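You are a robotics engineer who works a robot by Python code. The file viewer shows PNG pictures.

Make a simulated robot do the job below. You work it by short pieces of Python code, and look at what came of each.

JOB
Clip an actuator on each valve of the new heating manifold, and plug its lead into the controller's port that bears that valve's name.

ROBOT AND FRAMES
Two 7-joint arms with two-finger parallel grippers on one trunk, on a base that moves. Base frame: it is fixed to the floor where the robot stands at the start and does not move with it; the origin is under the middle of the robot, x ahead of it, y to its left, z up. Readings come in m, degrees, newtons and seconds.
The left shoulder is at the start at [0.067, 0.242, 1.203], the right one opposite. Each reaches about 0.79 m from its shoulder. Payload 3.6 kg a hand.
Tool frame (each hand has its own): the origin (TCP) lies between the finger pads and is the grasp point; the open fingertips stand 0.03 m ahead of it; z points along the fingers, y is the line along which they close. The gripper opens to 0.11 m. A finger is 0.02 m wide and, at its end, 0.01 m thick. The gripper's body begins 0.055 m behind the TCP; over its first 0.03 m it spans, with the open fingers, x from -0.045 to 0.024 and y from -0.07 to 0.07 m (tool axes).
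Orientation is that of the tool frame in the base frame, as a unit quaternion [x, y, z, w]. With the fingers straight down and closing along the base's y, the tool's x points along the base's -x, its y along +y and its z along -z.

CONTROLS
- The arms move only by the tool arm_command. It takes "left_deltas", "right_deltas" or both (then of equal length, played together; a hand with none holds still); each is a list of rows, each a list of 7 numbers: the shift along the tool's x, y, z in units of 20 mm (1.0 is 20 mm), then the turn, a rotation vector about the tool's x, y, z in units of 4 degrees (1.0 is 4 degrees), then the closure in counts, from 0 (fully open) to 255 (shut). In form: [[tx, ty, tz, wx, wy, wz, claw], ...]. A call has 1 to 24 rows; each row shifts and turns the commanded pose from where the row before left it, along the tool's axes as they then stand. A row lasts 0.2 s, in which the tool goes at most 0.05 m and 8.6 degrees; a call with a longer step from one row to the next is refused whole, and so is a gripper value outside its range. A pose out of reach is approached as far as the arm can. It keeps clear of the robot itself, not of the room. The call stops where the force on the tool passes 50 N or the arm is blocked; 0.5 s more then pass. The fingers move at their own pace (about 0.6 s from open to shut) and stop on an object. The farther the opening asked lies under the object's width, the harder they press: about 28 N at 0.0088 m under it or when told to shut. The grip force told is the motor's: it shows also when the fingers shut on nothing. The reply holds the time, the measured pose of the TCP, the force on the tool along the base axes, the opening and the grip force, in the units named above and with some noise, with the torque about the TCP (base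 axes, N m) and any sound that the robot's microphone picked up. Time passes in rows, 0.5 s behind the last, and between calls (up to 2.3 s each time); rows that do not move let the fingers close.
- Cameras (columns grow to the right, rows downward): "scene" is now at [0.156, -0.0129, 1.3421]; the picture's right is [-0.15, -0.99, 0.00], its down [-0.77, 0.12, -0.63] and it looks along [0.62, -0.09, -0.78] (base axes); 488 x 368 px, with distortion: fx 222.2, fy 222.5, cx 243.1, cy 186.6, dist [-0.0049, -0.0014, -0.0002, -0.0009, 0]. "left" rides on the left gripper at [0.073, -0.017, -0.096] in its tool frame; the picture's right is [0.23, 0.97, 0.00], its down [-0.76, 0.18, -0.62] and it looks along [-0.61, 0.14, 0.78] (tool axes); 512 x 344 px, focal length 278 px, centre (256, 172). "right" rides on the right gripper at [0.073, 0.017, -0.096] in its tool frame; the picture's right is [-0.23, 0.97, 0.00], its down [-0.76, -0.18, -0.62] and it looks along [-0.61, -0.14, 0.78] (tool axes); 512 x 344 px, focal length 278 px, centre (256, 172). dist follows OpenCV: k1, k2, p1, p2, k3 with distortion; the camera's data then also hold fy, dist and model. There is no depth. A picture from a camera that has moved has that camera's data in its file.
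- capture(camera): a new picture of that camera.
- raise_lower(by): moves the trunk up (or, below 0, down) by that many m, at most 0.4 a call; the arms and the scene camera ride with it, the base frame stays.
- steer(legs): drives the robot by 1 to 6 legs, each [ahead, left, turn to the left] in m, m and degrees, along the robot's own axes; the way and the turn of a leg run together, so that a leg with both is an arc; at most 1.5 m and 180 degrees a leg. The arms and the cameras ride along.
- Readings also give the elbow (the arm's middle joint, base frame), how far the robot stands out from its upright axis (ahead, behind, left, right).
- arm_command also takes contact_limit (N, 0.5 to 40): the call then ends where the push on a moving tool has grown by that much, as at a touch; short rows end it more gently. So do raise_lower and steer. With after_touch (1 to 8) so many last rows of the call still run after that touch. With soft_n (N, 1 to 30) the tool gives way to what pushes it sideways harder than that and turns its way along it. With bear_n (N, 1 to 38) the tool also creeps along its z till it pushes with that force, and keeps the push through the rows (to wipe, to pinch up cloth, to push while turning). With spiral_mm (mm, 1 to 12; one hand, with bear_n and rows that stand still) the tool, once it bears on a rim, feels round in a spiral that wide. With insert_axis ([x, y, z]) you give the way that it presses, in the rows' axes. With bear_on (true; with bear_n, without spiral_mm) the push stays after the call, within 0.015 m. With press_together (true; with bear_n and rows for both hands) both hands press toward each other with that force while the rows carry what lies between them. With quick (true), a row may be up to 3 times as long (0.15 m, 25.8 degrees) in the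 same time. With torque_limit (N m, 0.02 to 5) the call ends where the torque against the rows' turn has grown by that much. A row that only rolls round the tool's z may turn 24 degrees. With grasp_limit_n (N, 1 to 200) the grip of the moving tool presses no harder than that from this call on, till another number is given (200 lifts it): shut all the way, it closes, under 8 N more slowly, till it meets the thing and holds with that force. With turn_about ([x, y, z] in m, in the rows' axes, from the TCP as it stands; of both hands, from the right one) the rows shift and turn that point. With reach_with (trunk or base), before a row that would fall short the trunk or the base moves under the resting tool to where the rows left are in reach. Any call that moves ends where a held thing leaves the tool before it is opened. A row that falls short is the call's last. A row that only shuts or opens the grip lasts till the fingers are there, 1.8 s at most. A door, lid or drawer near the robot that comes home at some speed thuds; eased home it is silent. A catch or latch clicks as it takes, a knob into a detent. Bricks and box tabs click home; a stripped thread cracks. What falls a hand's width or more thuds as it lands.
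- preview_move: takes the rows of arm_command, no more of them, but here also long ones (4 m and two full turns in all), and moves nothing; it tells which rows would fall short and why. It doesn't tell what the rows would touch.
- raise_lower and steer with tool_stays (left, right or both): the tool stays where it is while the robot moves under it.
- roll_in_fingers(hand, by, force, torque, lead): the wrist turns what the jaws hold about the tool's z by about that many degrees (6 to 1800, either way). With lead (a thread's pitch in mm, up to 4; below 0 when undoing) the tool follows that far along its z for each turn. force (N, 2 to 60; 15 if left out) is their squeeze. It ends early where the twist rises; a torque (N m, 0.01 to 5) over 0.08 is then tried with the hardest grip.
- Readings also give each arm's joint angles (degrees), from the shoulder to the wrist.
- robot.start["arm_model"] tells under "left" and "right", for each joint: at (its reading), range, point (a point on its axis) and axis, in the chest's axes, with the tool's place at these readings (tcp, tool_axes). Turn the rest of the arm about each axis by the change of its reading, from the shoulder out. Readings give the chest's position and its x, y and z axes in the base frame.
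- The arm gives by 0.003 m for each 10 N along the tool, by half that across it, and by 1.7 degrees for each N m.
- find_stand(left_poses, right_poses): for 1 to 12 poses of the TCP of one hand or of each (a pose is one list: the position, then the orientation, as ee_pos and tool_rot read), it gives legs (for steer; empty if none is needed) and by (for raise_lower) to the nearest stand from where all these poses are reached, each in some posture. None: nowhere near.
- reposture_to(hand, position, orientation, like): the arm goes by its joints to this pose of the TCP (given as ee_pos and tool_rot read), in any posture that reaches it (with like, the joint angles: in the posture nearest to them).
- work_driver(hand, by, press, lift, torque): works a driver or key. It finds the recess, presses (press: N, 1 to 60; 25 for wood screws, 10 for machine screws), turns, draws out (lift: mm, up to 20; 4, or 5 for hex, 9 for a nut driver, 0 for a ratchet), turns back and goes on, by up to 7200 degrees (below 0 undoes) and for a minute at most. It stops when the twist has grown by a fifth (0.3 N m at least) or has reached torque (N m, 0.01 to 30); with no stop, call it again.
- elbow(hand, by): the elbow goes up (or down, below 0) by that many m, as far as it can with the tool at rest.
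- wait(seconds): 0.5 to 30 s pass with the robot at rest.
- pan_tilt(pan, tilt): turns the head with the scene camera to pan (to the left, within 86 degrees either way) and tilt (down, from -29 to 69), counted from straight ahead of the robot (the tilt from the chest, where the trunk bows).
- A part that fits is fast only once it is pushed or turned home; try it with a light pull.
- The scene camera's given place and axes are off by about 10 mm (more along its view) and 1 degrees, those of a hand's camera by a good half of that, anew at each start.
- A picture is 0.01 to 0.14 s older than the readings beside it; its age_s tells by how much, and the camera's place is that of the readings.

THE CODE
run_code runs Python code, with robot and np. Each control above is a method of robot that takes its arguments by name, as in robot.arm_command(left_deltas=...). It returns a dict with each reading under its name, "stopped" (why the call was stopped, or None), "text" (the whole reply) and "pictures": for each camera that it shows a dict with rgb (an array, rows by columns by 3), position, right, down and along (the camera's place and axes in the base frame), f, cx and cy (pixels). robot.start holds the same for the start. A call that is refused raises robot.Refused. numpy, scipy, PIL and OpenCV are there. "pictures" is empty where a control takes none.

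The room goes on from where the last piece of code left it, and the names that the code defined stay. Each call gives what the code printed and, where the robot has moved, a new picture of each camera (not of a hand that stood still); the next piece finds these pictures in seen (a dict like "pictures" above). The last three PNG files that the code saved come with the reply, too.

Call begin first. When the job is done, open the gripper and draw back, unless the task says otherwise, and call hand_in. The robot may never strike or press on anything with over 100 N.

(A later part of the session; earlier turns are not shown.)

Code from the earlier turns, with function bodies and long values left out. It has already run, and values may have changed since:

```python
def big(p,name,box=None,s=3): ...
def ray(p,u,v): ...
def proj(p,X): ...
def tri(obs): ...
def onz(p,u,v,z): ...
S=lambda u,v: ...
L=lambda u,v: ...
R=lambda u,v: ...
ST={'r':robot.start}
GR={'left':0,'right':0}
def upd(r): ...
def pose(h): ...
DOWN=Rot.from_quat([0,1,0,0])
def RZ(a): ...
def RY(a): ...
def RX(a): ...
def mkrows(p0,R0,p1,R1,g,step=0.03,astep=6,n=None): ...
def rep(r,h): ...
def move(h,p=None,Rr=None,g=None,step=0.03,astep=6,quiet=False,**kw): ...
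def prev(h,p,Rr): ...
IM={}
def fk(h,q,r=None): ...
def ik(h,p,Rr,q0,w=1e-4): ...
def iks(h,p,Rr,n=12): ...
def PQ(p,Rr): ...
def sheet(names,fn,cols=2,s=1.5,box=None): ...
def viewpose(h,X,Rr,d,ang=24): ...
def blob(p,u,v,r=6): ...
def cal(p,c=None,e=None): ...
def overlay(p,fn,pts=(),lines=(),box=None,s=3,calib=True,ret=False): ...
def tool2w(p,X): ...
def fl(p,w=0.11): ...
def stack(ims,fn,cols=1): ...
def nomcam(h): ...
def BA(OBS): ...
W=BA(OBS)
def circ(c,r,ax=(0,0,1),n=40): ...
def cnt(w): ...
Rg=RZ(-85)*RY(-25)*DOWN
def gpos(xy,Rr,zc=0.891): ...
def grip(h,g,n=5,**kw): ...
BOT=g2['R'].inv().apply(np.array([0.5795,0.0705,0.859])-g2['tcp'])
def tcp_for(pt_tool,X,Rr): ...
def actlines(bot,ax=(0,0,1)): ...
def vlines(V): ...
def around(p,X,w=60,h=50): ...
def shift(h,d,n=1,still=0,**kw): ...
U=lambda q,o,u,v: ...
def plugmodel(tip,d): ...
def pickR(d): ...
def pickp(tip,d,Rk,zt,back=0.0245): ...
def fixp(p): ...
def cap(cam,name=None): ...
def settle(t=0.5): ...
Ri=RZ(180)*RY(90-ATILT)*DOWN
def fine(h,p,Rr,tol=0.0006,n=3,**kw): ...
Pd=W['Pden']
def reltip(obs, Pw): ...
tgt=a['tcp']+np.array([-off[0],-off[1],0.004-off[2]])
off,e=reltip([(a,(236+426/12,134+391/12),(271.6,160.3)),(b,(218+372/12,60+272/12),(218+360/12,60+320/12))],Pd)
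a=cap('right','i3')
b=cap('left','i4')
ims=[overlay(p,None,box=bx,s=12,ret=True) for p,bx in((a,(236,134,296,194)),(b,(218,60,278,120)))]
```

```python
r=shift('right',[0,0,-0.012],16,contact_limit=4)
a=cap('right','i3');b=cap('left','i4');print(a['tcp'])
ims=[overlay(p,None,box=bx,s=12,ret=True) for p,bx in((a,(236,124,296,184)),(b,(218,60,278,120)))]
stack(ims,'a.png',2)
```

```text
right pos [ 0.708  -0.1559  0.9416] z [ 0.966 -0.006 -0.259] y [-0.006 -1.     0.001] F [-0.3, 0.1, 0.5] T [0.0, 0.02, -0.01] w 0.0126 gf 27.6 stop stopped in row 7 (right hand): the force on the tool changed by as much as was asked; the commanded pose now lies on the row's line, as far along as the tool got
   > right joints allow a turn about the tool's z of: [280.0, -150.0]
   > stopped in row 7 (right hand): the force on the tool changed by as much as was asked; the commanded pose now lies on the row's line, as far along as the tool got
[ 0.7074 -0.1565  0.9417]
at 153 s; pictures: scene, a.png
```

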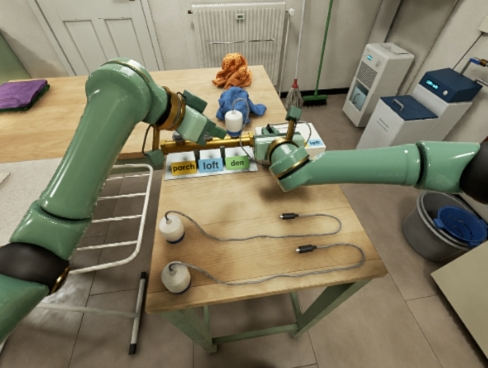

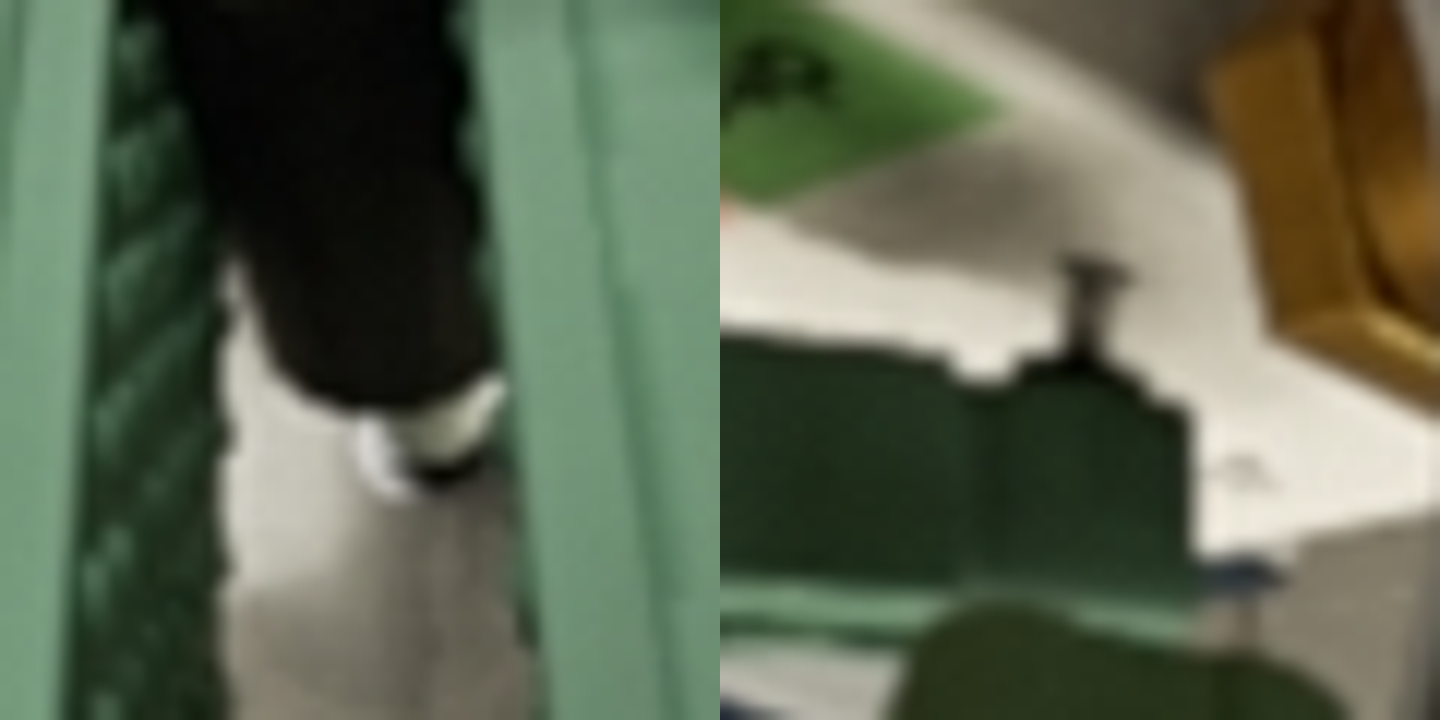

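```python
def insert(h,force=14,sp=2,n=6):
    p0,R0=pose(h);ax=[float(x) for x in R0.inv().apply([0,0,-1])]
    r=upd(robot.arm_command(**{h+'_deltas':[[0,0,0,0,0,0,GR[h]]]*n},bear_n=force,spiral_mm=sp,insert_axis=ax));rep(r,h);print('moved',pose(h)[0]-p0);return r
r=insert('right')
a=cap('right','i3');b=cap('left','i4');print(a['tcp'])
ims=[overlay(p,None,box=bx,s=8,ret=True) for p,bx in((a,(216,94,306,184)),(b,(203,45,293,135)))]
stack(ims,'a.png',2)
```

```text
right pos [ 0.7058 -0.1555  0.9296] z [ 0.981 -0.006 -0.191] y [-0.005 -1.     0.003] F [-2.9, -0.2, 2.4] T [-0.02, 0.07, -0.02] w 0.0126 gf 28.3 stop stopped in row 6 (right hand): it sank and bears again, or is held from two sides; the commanded pose is now the measured one
   > right joints allow a turn about the tool's z of: [280.0, -160.0]
   > the right tool went since the first touch: [-0.0016, 0.0001, -0.0075]
   > heard: snap
   > stopped in row 6 (right hand): it sank and bears again, or is held from two sides; the commanded pose is now the measured one
moved [-0.0022  0.0004 -0.012 ]
[ 0.7055 -0.1551  0.9311]
at 157 s; pictures: scene, right, a.png
```

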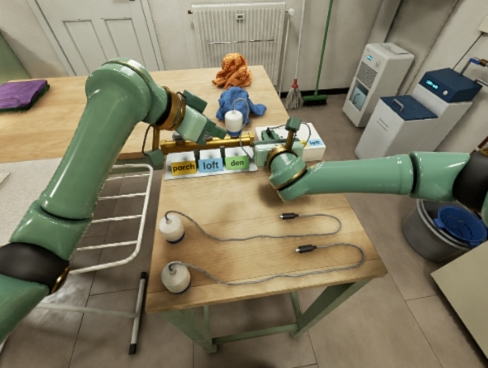

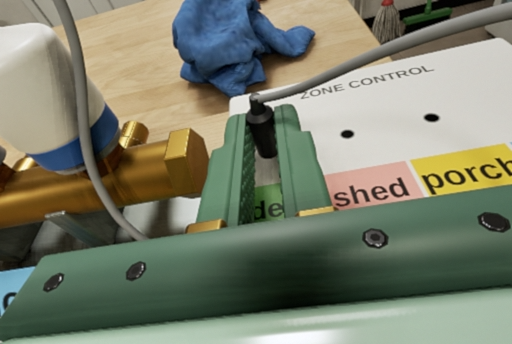

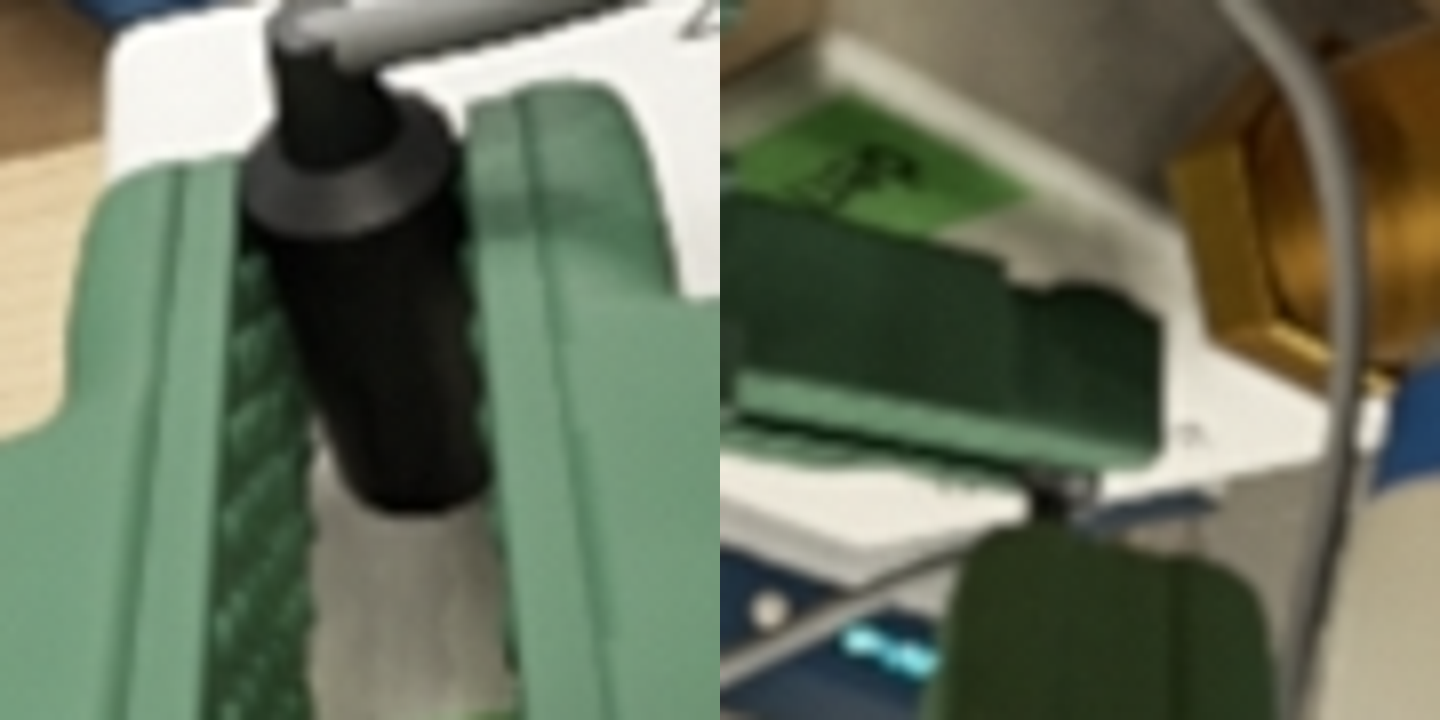

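```python
z0=pose('right')[0][2]
r=shift('right',[0,0,0.004],8,contact_limit=4.5)
print('rose',pose('right')[0][2]-z0)
if r['stopped']:
    grip('right',cnt(0.028),4)
    r=shift('right',[-0.045,0,0.004],9,contact_limit=4)
a=cap('right','i3');b=cap('left','i4')
ims=[overlay(p,None,box=bx,s=8,ret=True) for p,bx in((a,around(a,Pd+[0,0,0.012],45,45)),(b,(203,45,293,135)))]
stack(ims,'a.png',2)
```

```text
right pos [ 0.7059 -0.1555  0.9297] z [ 0.98  -0.007 -0.197] y [-0.007 -1.     0.002] F [-2.3, 0.6, -2.7] T [0.04, 0.14, 0.02] w 0.0126 gf 28.5 stop stopped in row 8 (right hand): the force on the tool changed by as much as was asked; the commanded pose now lies on the row's line, as far along as the tool got
   > right joints allow a turn about the tool's z of: [280.0, -160.0]
   > stopped in row 8 (right hand): the force on the tool changed by as much as was asked; the commanded pose now lies on the row's line, as far along as the tool got
rose 9.999999999998899e-05
right pos [ 0.7068 -0.1561  0.9301] z [ 0.98  -0.007 -0.197] y [-0.007 -1.     0.002] F [0.2, -0.7, 0.0] T [0.01, -0.01, 0.01] w 0.0277 gf 0.1 stop None
   > right joints allow a turn about the tool's z of: [280.0, -160.0]
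right pos [ 0.6618 -0.1555  0.9358] z [ 0.98  -0.004 -0.198] y [-0.004 -1.     0.002] F [0.7, -0.5, 0.0] T [-0.01, 0.0, 0.03] w 0.0277 gf 0.0 stop None
   > right joints allow a turn about the tool's z of: [280.0, -160.0]
at 162 s; pictures: scene, right, a.png
```

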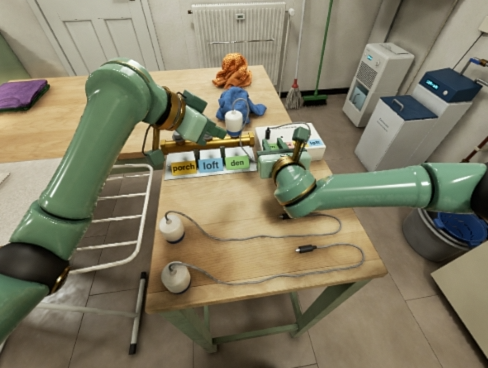

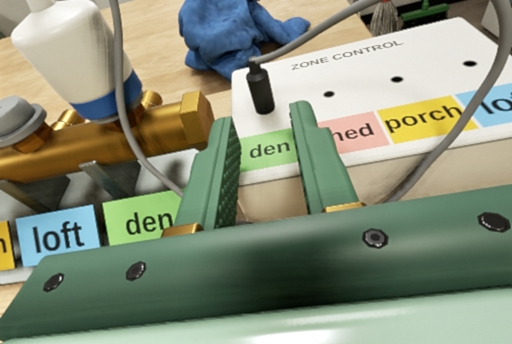

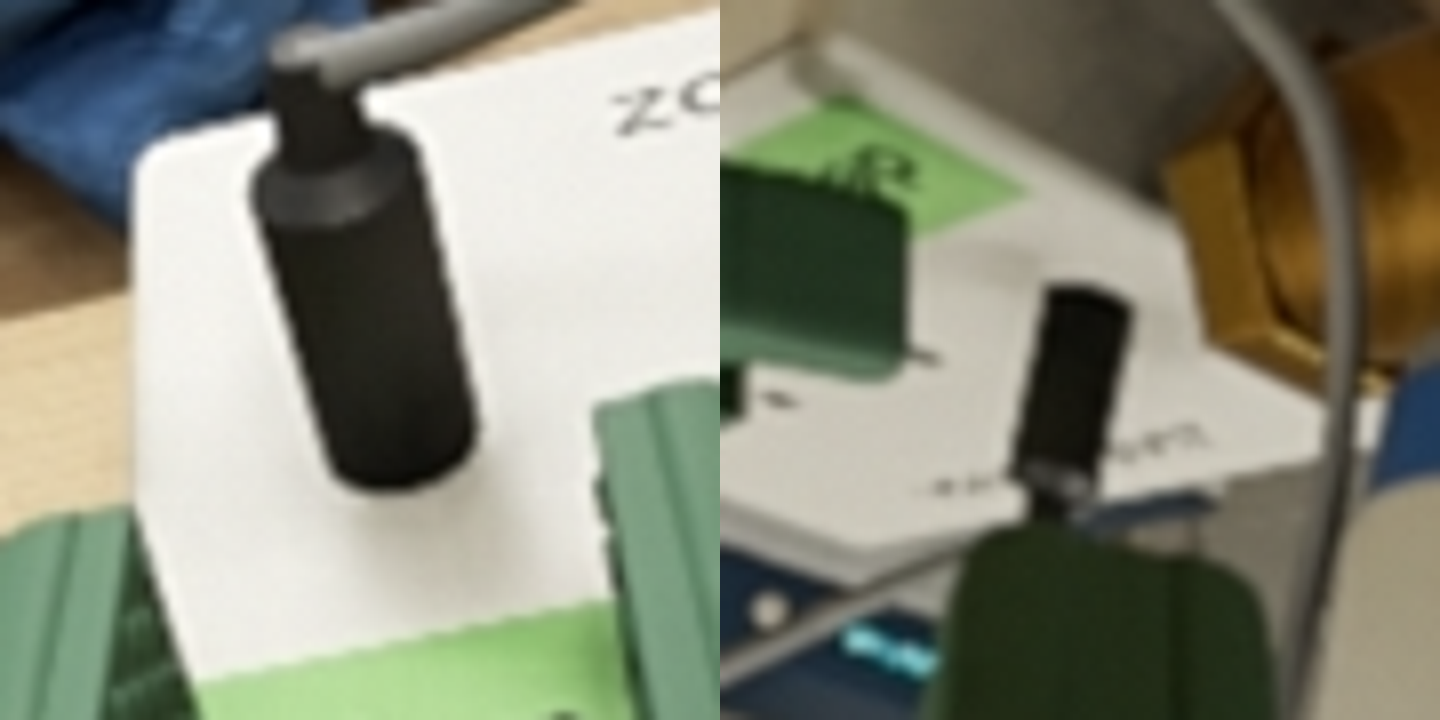

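```python
move('left',[0.58,0.12,1.07],RZ(-70)*RY(-30)*DOWN,g=cnt(0.068),quiet=True)
r=shift('right',[-0.05,0,0.025],6,contact_limit=4)
move('right',[0.59,-0.20,1.04],step=0.015,quiet=True)
move('right',[0.55,-0.24,1.08],RZ(60)*RY(-10)*DOWN,g=0,astep=5)
settle()
a=cap('right','p2');s=cap('scene');big(a,'a.png',(0,0,512,250),3);big(s,'b.png',(140,90,400,310),4)
print(ST['r']['right_joint angles'])
```

```text
right pos [ 0.6104 -0.1555  0.9602] z [ 0.98  -0.007 -0.197] y [-0.007 -1.     0.002] F [0.3, -0.5, 0.3] T [0.02, 0.0, -0.01] w 0.0277 gf 0.0 stop None
   > right joints allow a turn about the tool's z of: [280.0, -160.0]
right pos [ 0.5506 -0.2415  1.08  ] z [ 0.09   0.146 -0.985] y [-0.865  0.502 -0.005] F [-0.1, 0.1, 0.1] T [0.0, 0.0, 0.03] w 0.11 gf 0.0 stop None
   > right joints allow a turn about the tool's z of: [170.0, -240.0]
[106.5, 52.3, -74.6, 103.8, 141.5, -122.0, 35.8]
at 176 s; pictures: scene, right, left, a.png, b.png
```

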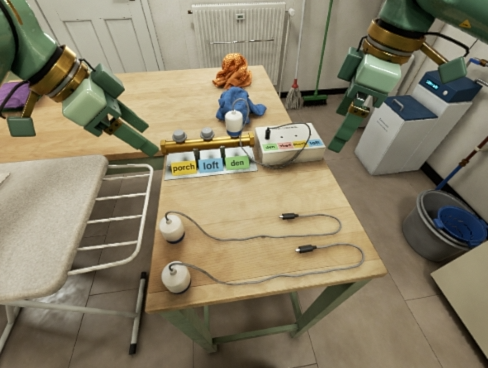

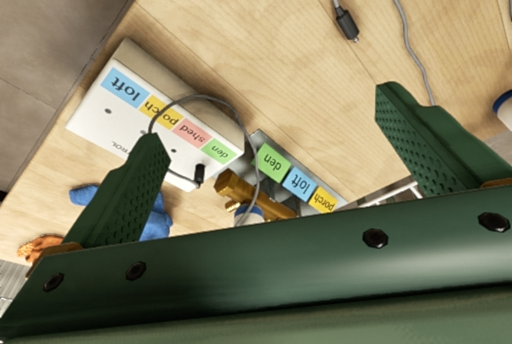

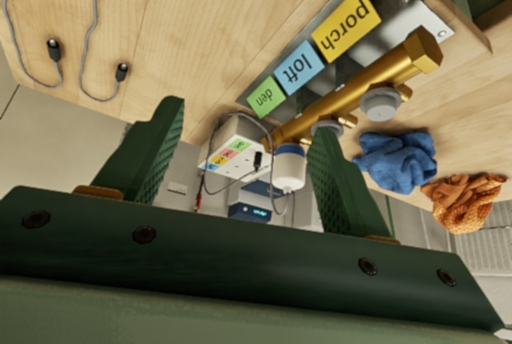

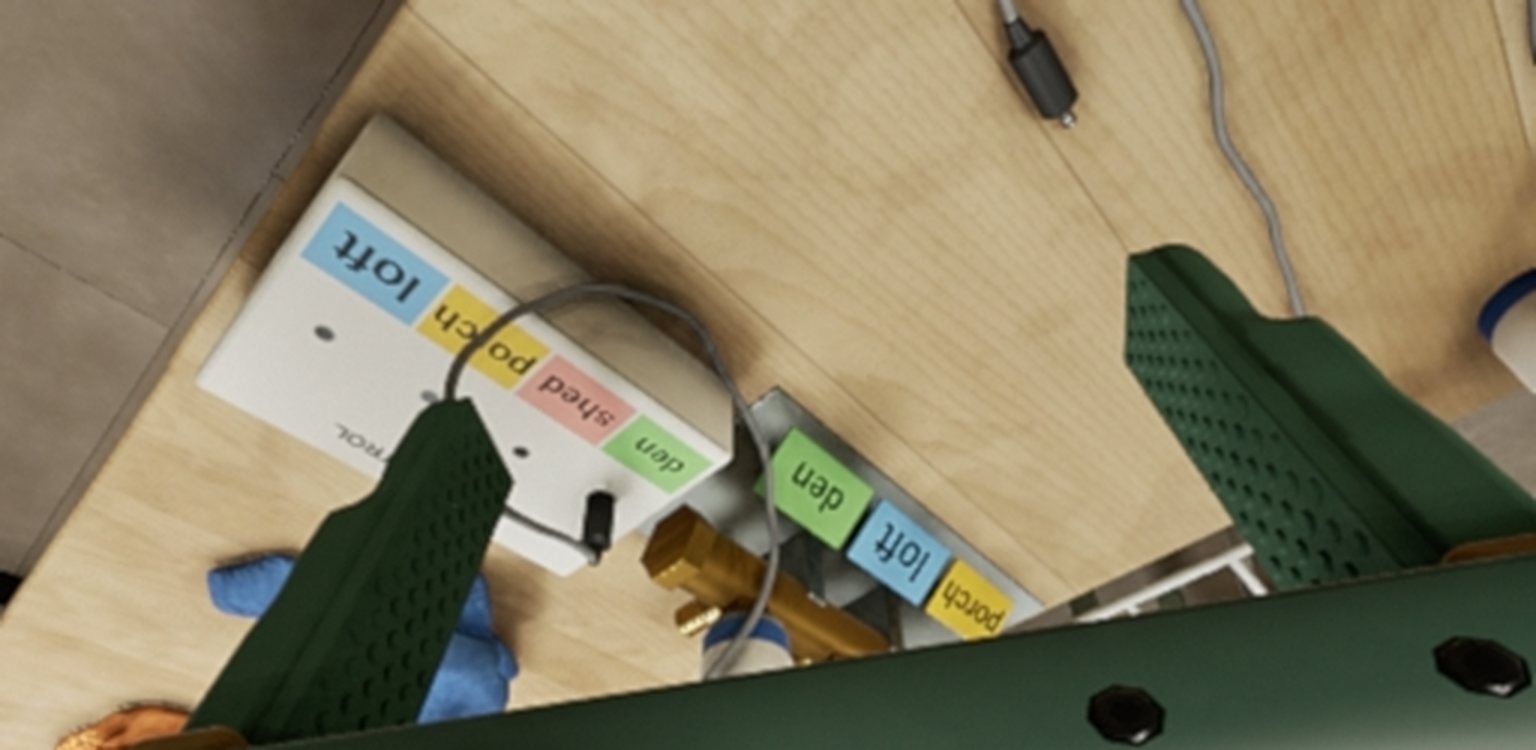

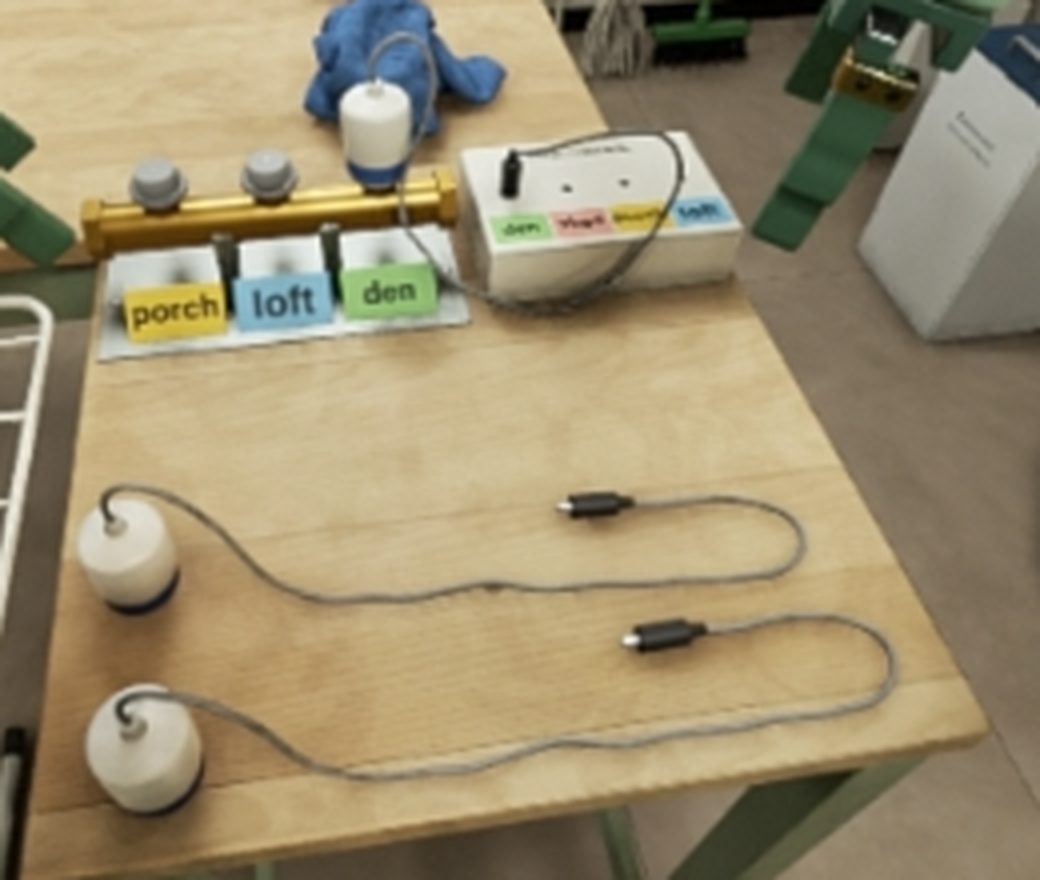

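```python
def cpose(h):
    a=cap(h);p,Rr=pose(h);return (a['tcp']+p)/2,Rr
def go(h,p,Rr,**kw):
    r=move(h,p,Rr,quiet=True,**kw)
    if not r['stopped']:
        r=settle();q,Rq=cpose(h)
        if np.linalg.norm(q-p)>0.0018:
            p0,R0=pose(h);r=move(h,p0+(np.array(p)-q),Rr,quiet=True,**kw)
            if not r['stopped']:r=settle()
    rep(r,h);return r
move('right',[0.55,-0.30,1.10],RZ(40)*RY(-15)*DOWN,quiet=True)
AMid=[0.4899,0.0966]
pg=gpos(AMid,Rg,0.8905)
move('left',pg-Rg.apply([0,0,0.14]),Rg,g=cnt(0.068),quiet=True)
go('left',pg-Rg.apply([0,0,0.05]),Rg,step=0.015)
p=cap('left','g4')
overlay(p,'a.png',lines=actlines(AMid+[0.860]),box=(0,0,420,230),s=3)
print(ST['r']['left_joint angles'])
```

```text
left pos [0.489  0.1252 0.9473] z [ 0.031 -0.427 -0.904] y [ 0.996  0.091 -0.009] F [0.7, 0.0, -0.4] T [0.01, 0.02, 0.0] w 0.0684 gf 0.1 stop None
[56.3, 36.1, -39.7, 120.6, 118.7, -122.5, 23.0]
at 182 s; pictures: scene, right, left, a.png
```

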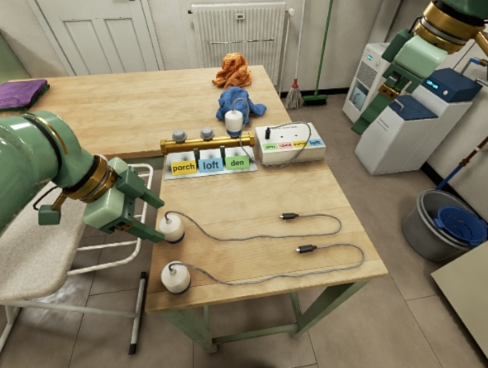

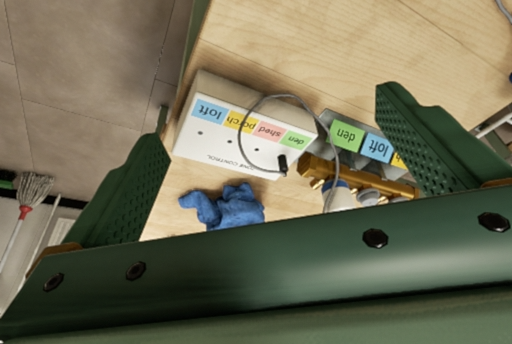

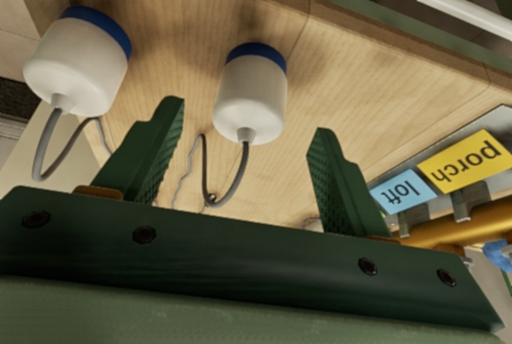

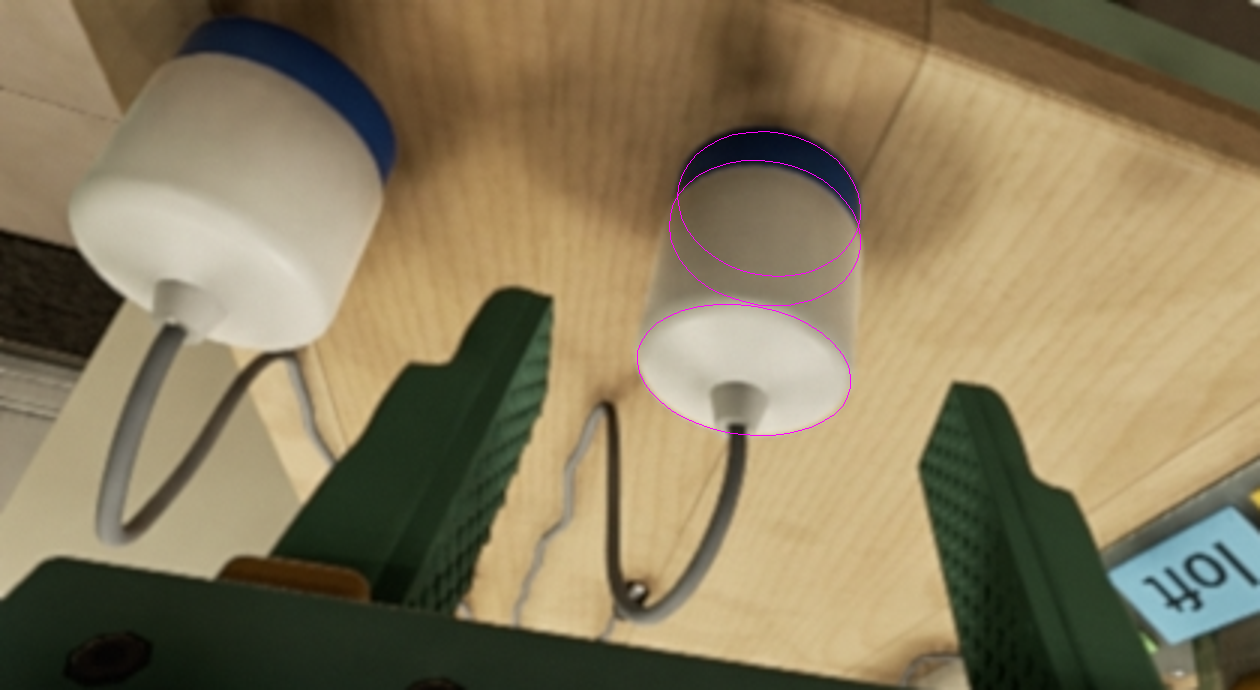

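```python
print(ST['r']['left_elbow'])
print('rack',tri([(cal(IM['al0']),930/3,296/3),(cal(IM['al1']),980/3,(893-750)/3)]),tri([(cal(IM['al0']),882/3,443/3),(cal(IM['al1']),1170/3,(978-750)/3)]))
r=upd(robot.elbow(hand='left',by=0.06));print(r['left_elbow'],r['left_joint angles']);settle()
q,_=cpose('left');p0,_=pose('left')
r=move('left',p0+pg-q,Rg,step=0.01,contact_limit=5)
if not r['stopped']:
    settle()
    grip('left',cnt(0.05),2)
    grip('left',255);settle()
    p=cap('left','g5');print(p['tcp'])
    r=shift('left',[0,0,0.04],4,still=3)
    p=cap('left','g6')
    stack([overlay(IM[n],None,lines=actlines(tool2w(IM[n],BOT)),box=(180,50,330,230),s=4,ret=True) for n in('g5','g6')]+[overlay(fixp(IM['g3']),None,lines=actlines(tool2w(IM['g3'],BOT)),box=(180,50,330,230),s=4,ret=True)],'a.png',3)
```

```text
[0.3352, 0.4101, 0.9733]
rack (array([0.5136, 0.1825, 0.8718]), [[0.4, 26.4], [-40.1, -13.7]]) (array([0.5735, 0.1842, 0.8731]), [[3.6, 20.9], [-34.5, -12.7]])
[0.3433, 0.4412, 1.0266] [68.1, 44.3, -55.3, 120.7, 115.5, -104.0, 15.6]
left pos [0.4881 0.1023 0.8999] z [ 0.036 -0.42  -0.907] y [0.996 0.084 0.   ] F [-0.5, -0.3, -0.2] T [0.0, -0.03, 0.01] w 0.0684 gf 0.0 stop None
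   > left joints allow a turn about the tool's z of: [190.0, -160.0]
left pos [0.4886 0.1023 0.9004] z [ 0.036 -0.42  -0.907] y [0.996 0.084 0.   ] F [0.4, 0.7, 0.5] T [-0.02, 0.01, 0.01] w 0.0501 gf 0.0 stop None
   > left joints allow a turn about the tool's z of: [190.0, -160.0]
left pos [0.4883 0.1022 0.9004] z [ 0.037 -0.419 -0.907] y [0.997 0.083 0.002] F [0.0, 0.5, 2.5] T [0.05, 0.02, 0.0] w 0.0427 gf 27.9 stop None
   > left joints allow a turn about the tool's z of: [190.0, -160.0]
[0.4893 0.1    0.9002]
left pos [0.4888 0.1005 0.9405] z [ 0.037 -0.419 -0.907] y [0.997 0.083 0.002] F [-0.7, -0.4, -1.3] T [0.02, 0.0, 0.02] w 0.0416 gf 28.1 stop None
   > left joints allow a turn about the tool's z of: [220.0, -160.0]
at 190 s; pictures: scene, left, a.png
```

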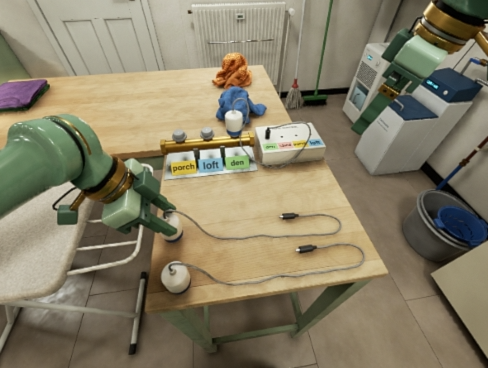

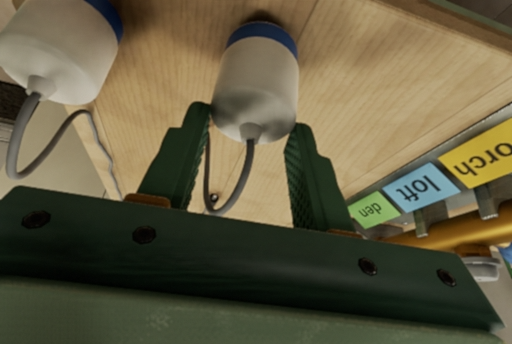

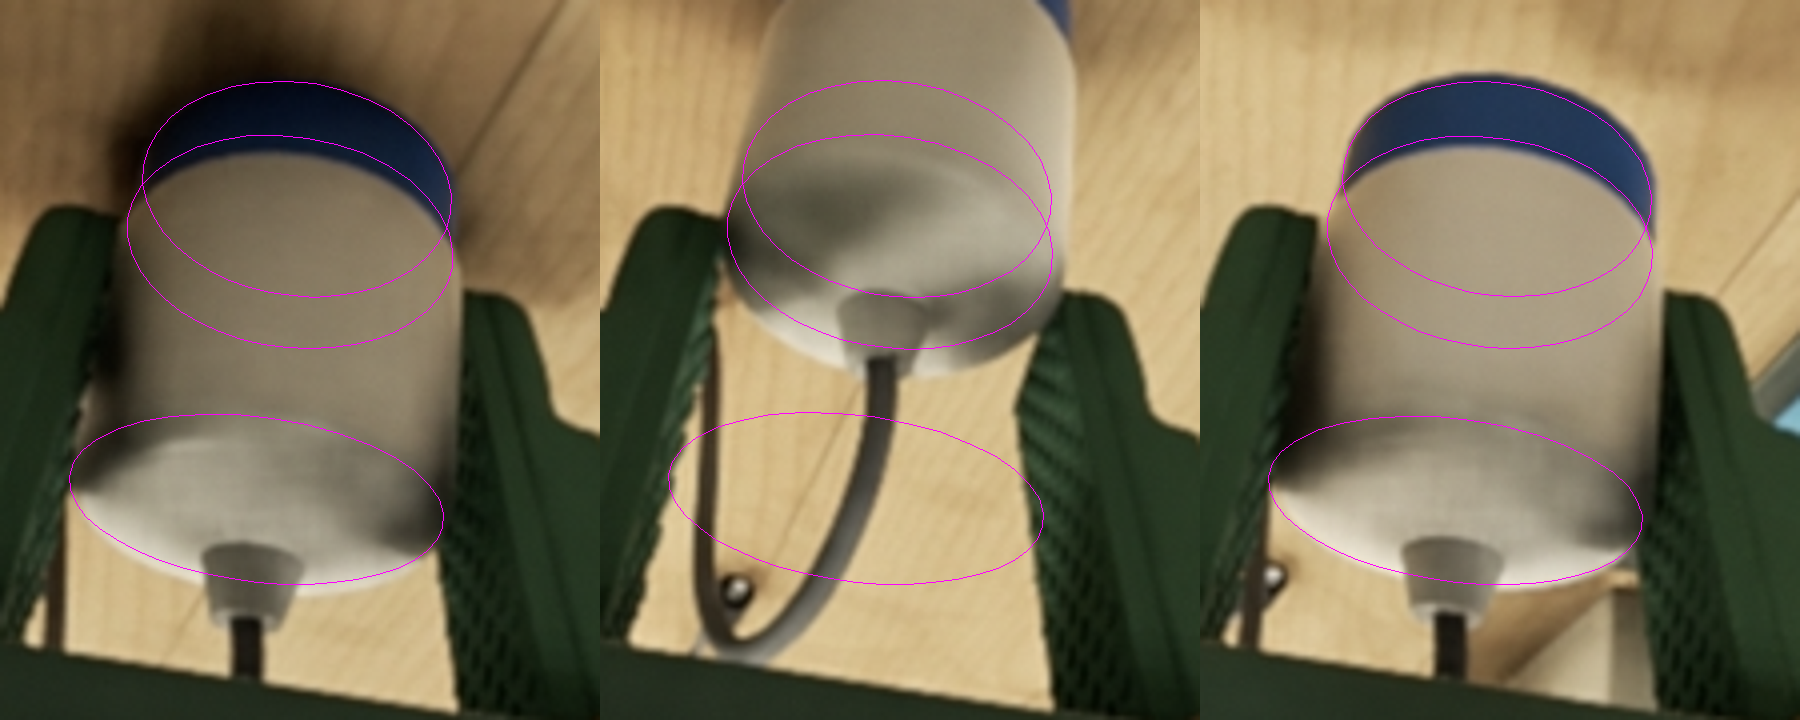

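```python
r=settle(1.0);rep(r,'left')
p=cap('left','g7')
s=cap('scene')
stack([overlay(p,None,lines=actlines(AMid+[0.860]),box=(180,0,330,180),s=4,ret=True),overlay(s,None,box=(130,180,205,270),s=8,ret=True)],'a.png',2)
```

```text
left pos [0.4888 0.1006 0.9404] z [ 0.037 -0.419 -0.907] y [0.997 0.083 0.002] F [0.7, 0.4, -1.4] T [0.02, -0.02, -0.02] w 0.0416 gf 28.0 stop None
at 191 s; pictures: scene, a.png
```

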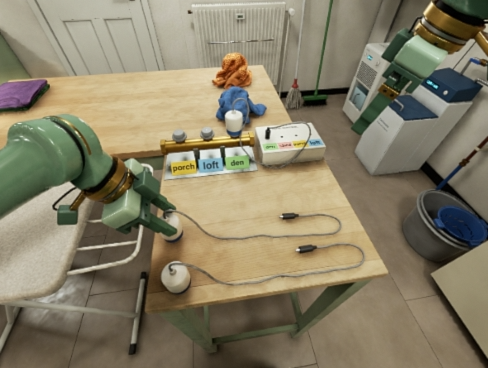

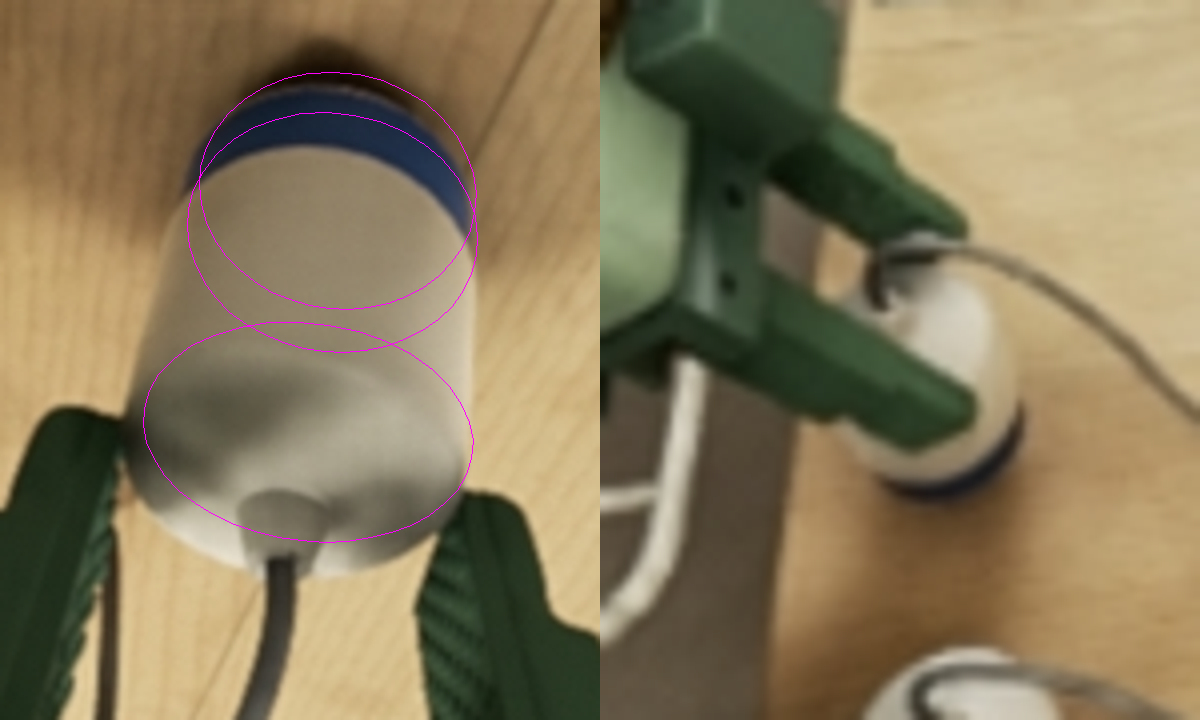

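```python
r=shift('left',[0,0,-0.014],14,contact_limit=3)
p=cap('left','g8')
if r['stopped']:
    grip('left',cnt(0.066),4)
settle();p2=cap('left','g9')
stack([overlay(x,None,lines=actlines(AMid+[0.860]),box=(170,0,340,190),s=4,ret=True) for x in(p,p2)],'a.png',2)
```

```text
left pos [0.4889 0.1005 0.9318] z [ 0.037 -0.419 -0.907] y [0.996 0.084 0.002] F [-0.5, -0.4, -0.8] T [0.01, 0.01, -0.04] w 0.0416 gf 27.7 stop stopped in row 11 (left hand): the force on the tool changed by as much as was asked; the commanded pose now lies on the row's line, as far along as the tool got
   > left joints allow a turn about the tool's z of: [210.0, -160.0]
   > stopped in row 11 (left hand): the force on the tool changed by as much as was asked; the commanded pose now lies on the row's line, as far along as the tool got
left pos [0.4891 0.1004 0.9319] z [ 0.038 -0.417 -0.908] y [0.996 0.085 0.003] F [-0.3, 0.3, -0.4] T [0.01, -0.03, -0.01] w 0.0656 gf 0.0 stop None
   > left joints allow a turn about the tool's z of: [210.0, -160.0]
at 196 s; pictures: scene, left, a.png
```

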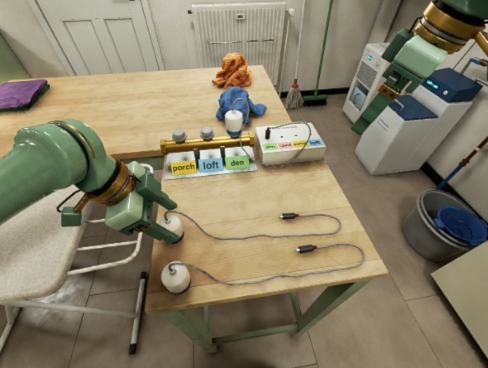

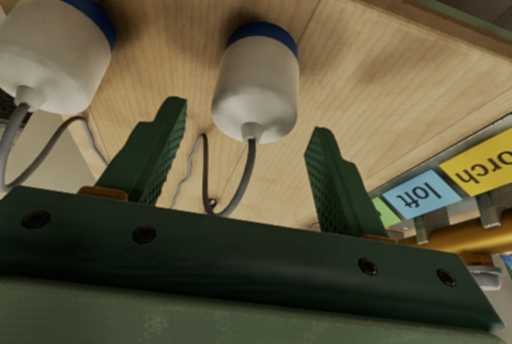

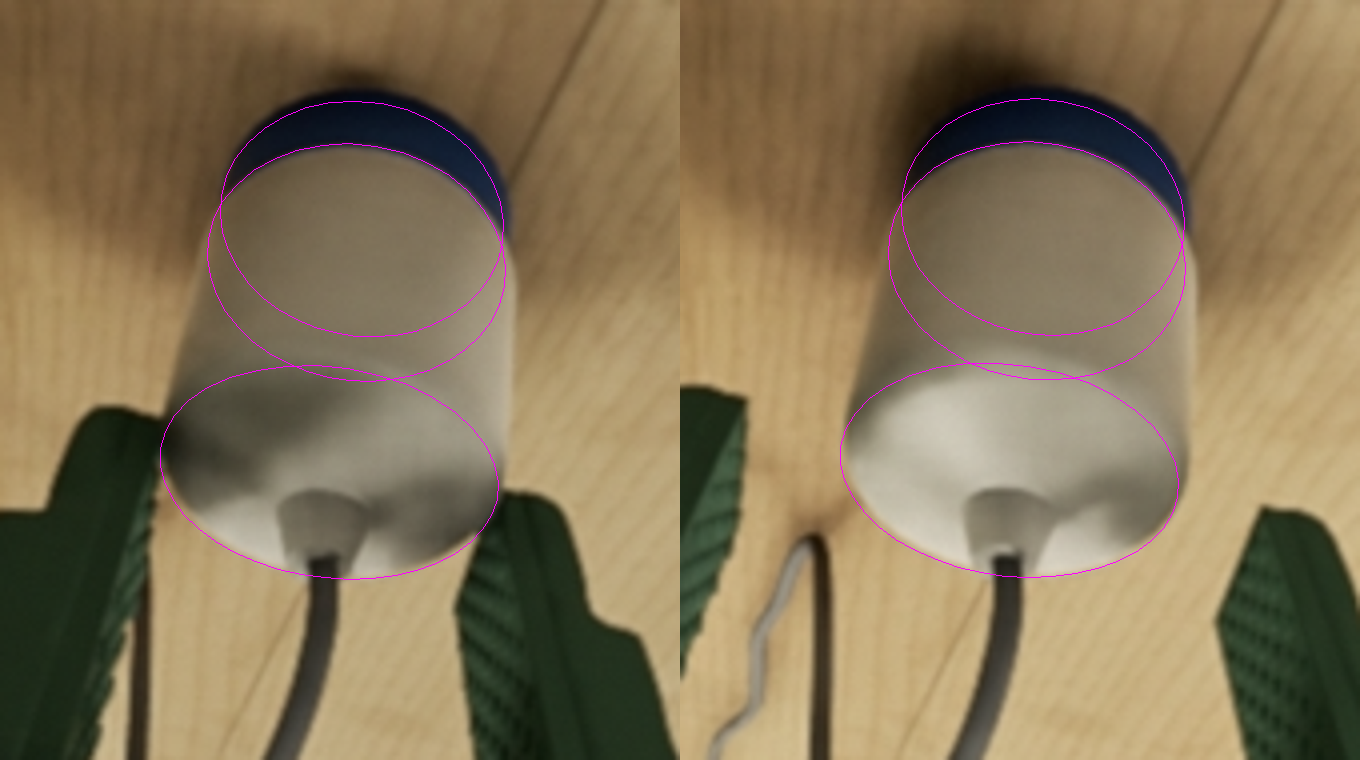

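```python
q,_=cpose('left');p0,_=pose('left')
pg=gpos([0.4903,0.097],Rg,0.891)
r=move('left',p0+pg-q,Rg,step=0.006,contact_limit=5)
if not r['stopped']:
    settle()
    grip('left',cnt(0.05),2)
    grip('left',255);settle()
    p=cap('left','g5');print(p['tcp'])
    r=shift('left',[0,0,0.008],4,still=3)
    p=cap('left','g6')
    r=shift('left',[0,0,0.012],4,still=3)
    p=cap('left','g7')
    stack([overlay(IM[n],None,lines=actlines(tool2w(IM[n],BOT)),box=(180,50,330,230),s=4,ret=True) for n in('g5','g6','g7')],'a.png',3)
```

```text
left pos [0.4886 0.1017 0.9031] z [ 0.036 -0.425 -0.904] y [ 0.996  0.084 -0.   ] F [-0.8, -1.0, -0.5] T [0.0, -0.02, 0.01] w 0.0656 gf 0.2 stop None
   > left joints allow a turn about the tool's z of: [190.0, -160.0]
left pos [0.4903 0.1021 0.9025] z [ 0.036 -0.425 -0.904] y [ 0.996  0.084 -0.   ] F [0.7, -0.2, 0.3] T [0.02, 0.03, -0.01] w 0.0495 gf 0.1 stop None
   > left joints allow a turn about the tool's z of: [190.0, -160.0]
left pos [0.4904 0.1021 0.9022] z [ 0.035 -0.427 -0.904] y [ 0.996  0.084 -0.001] F [0.1, 0.0, 1.0] T [0.01, -0.06, 0.0] w 0.0424 gf 28.8 stop None
   > left joints allow a turn about the tool's z of: [190.0, -160.0]
[0.4894 0.1016 0.9012]
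left pos [0.4902 0.1037 0.9109] z [ 0.035 -0.426 -0.904] y [ 0.996  0.085 -0.002] F [-0.1, -0.5, -0.8] T [0.02, 0.01, 0.02] w 0.0424 gf 27.9 stop None
   > left joints allow a turn about the tool's z of: [210.0, -160.0]
left pos [0.4893 0.1026 0.9213] z [ 0.035 -0.426 -0.904] y [ 0.996  0.085 -0.002] F [-0.4, 0.4, -0.5] T [0.0, 0.02, -0.03] w 0.0424 gf 27.9 stop None
   > left joints allow a turn about the tool's z of: [210.0, -160.0]
at 204 s; pictures: scene, left, a.png
```

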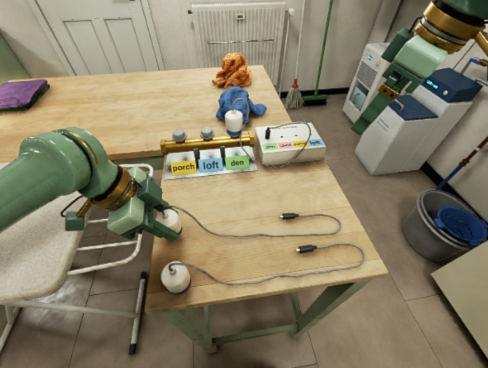

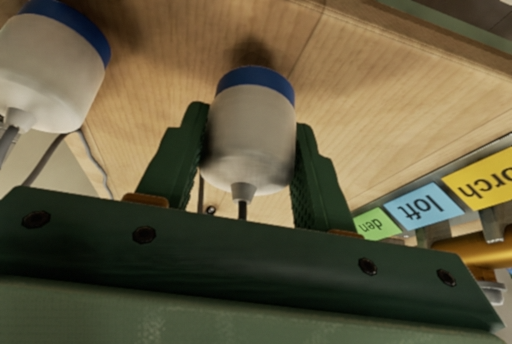

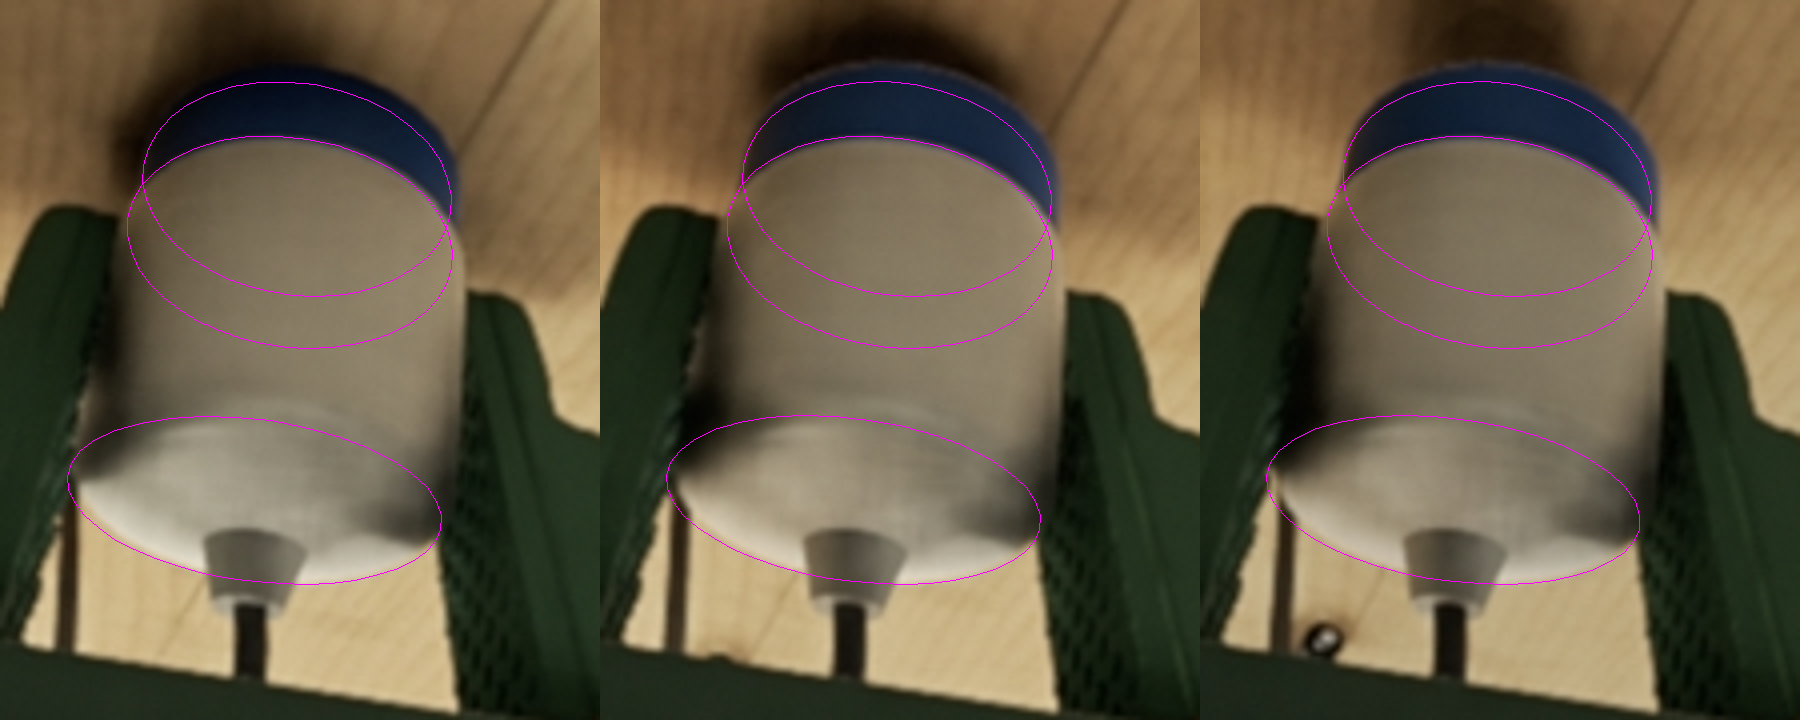

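```python
Vl=W['Vloft']
Rp2=RZ(-72)*RY(-25)*DOWN
BOT2=BOT+np.array([0.0006,0,0.0003])
o=ik('left',tcp_for(BOT2,[Vl[0],Vl[1],0.975],Rp2),Rp2,[90,5,-70,60,100,-90,10]);print(np.round(o[0]),o[1:])
move('left',tcp_for(BOT2,[0.54,0.085,0.94],Rg),Rg,step=0.008,quiet=True)
move('left',tcp_for(BOT2,[0.65,0.045,0.975],Rg),Rg,step=0.008,quiet=True)
prev('left',tcp_for(BOT2,[Vl[0],Vl[1],0.972],Rp2),Rp2)
p=cap('left','g7');s=cap('scene');big(s,'b.png',(140,90,400,310),4)
```

```text
[  97.   -2.  -57.   33.  108. -102.   -9.] (np.float64(2.2662174288836616e-05), np.float64(0.007468650437706299), np.float64(21.07739064538781), array([0.4466, 0.2073, 1.1361]))
every row is in reach
at 210 s; pictures: scene, left, b.png
```

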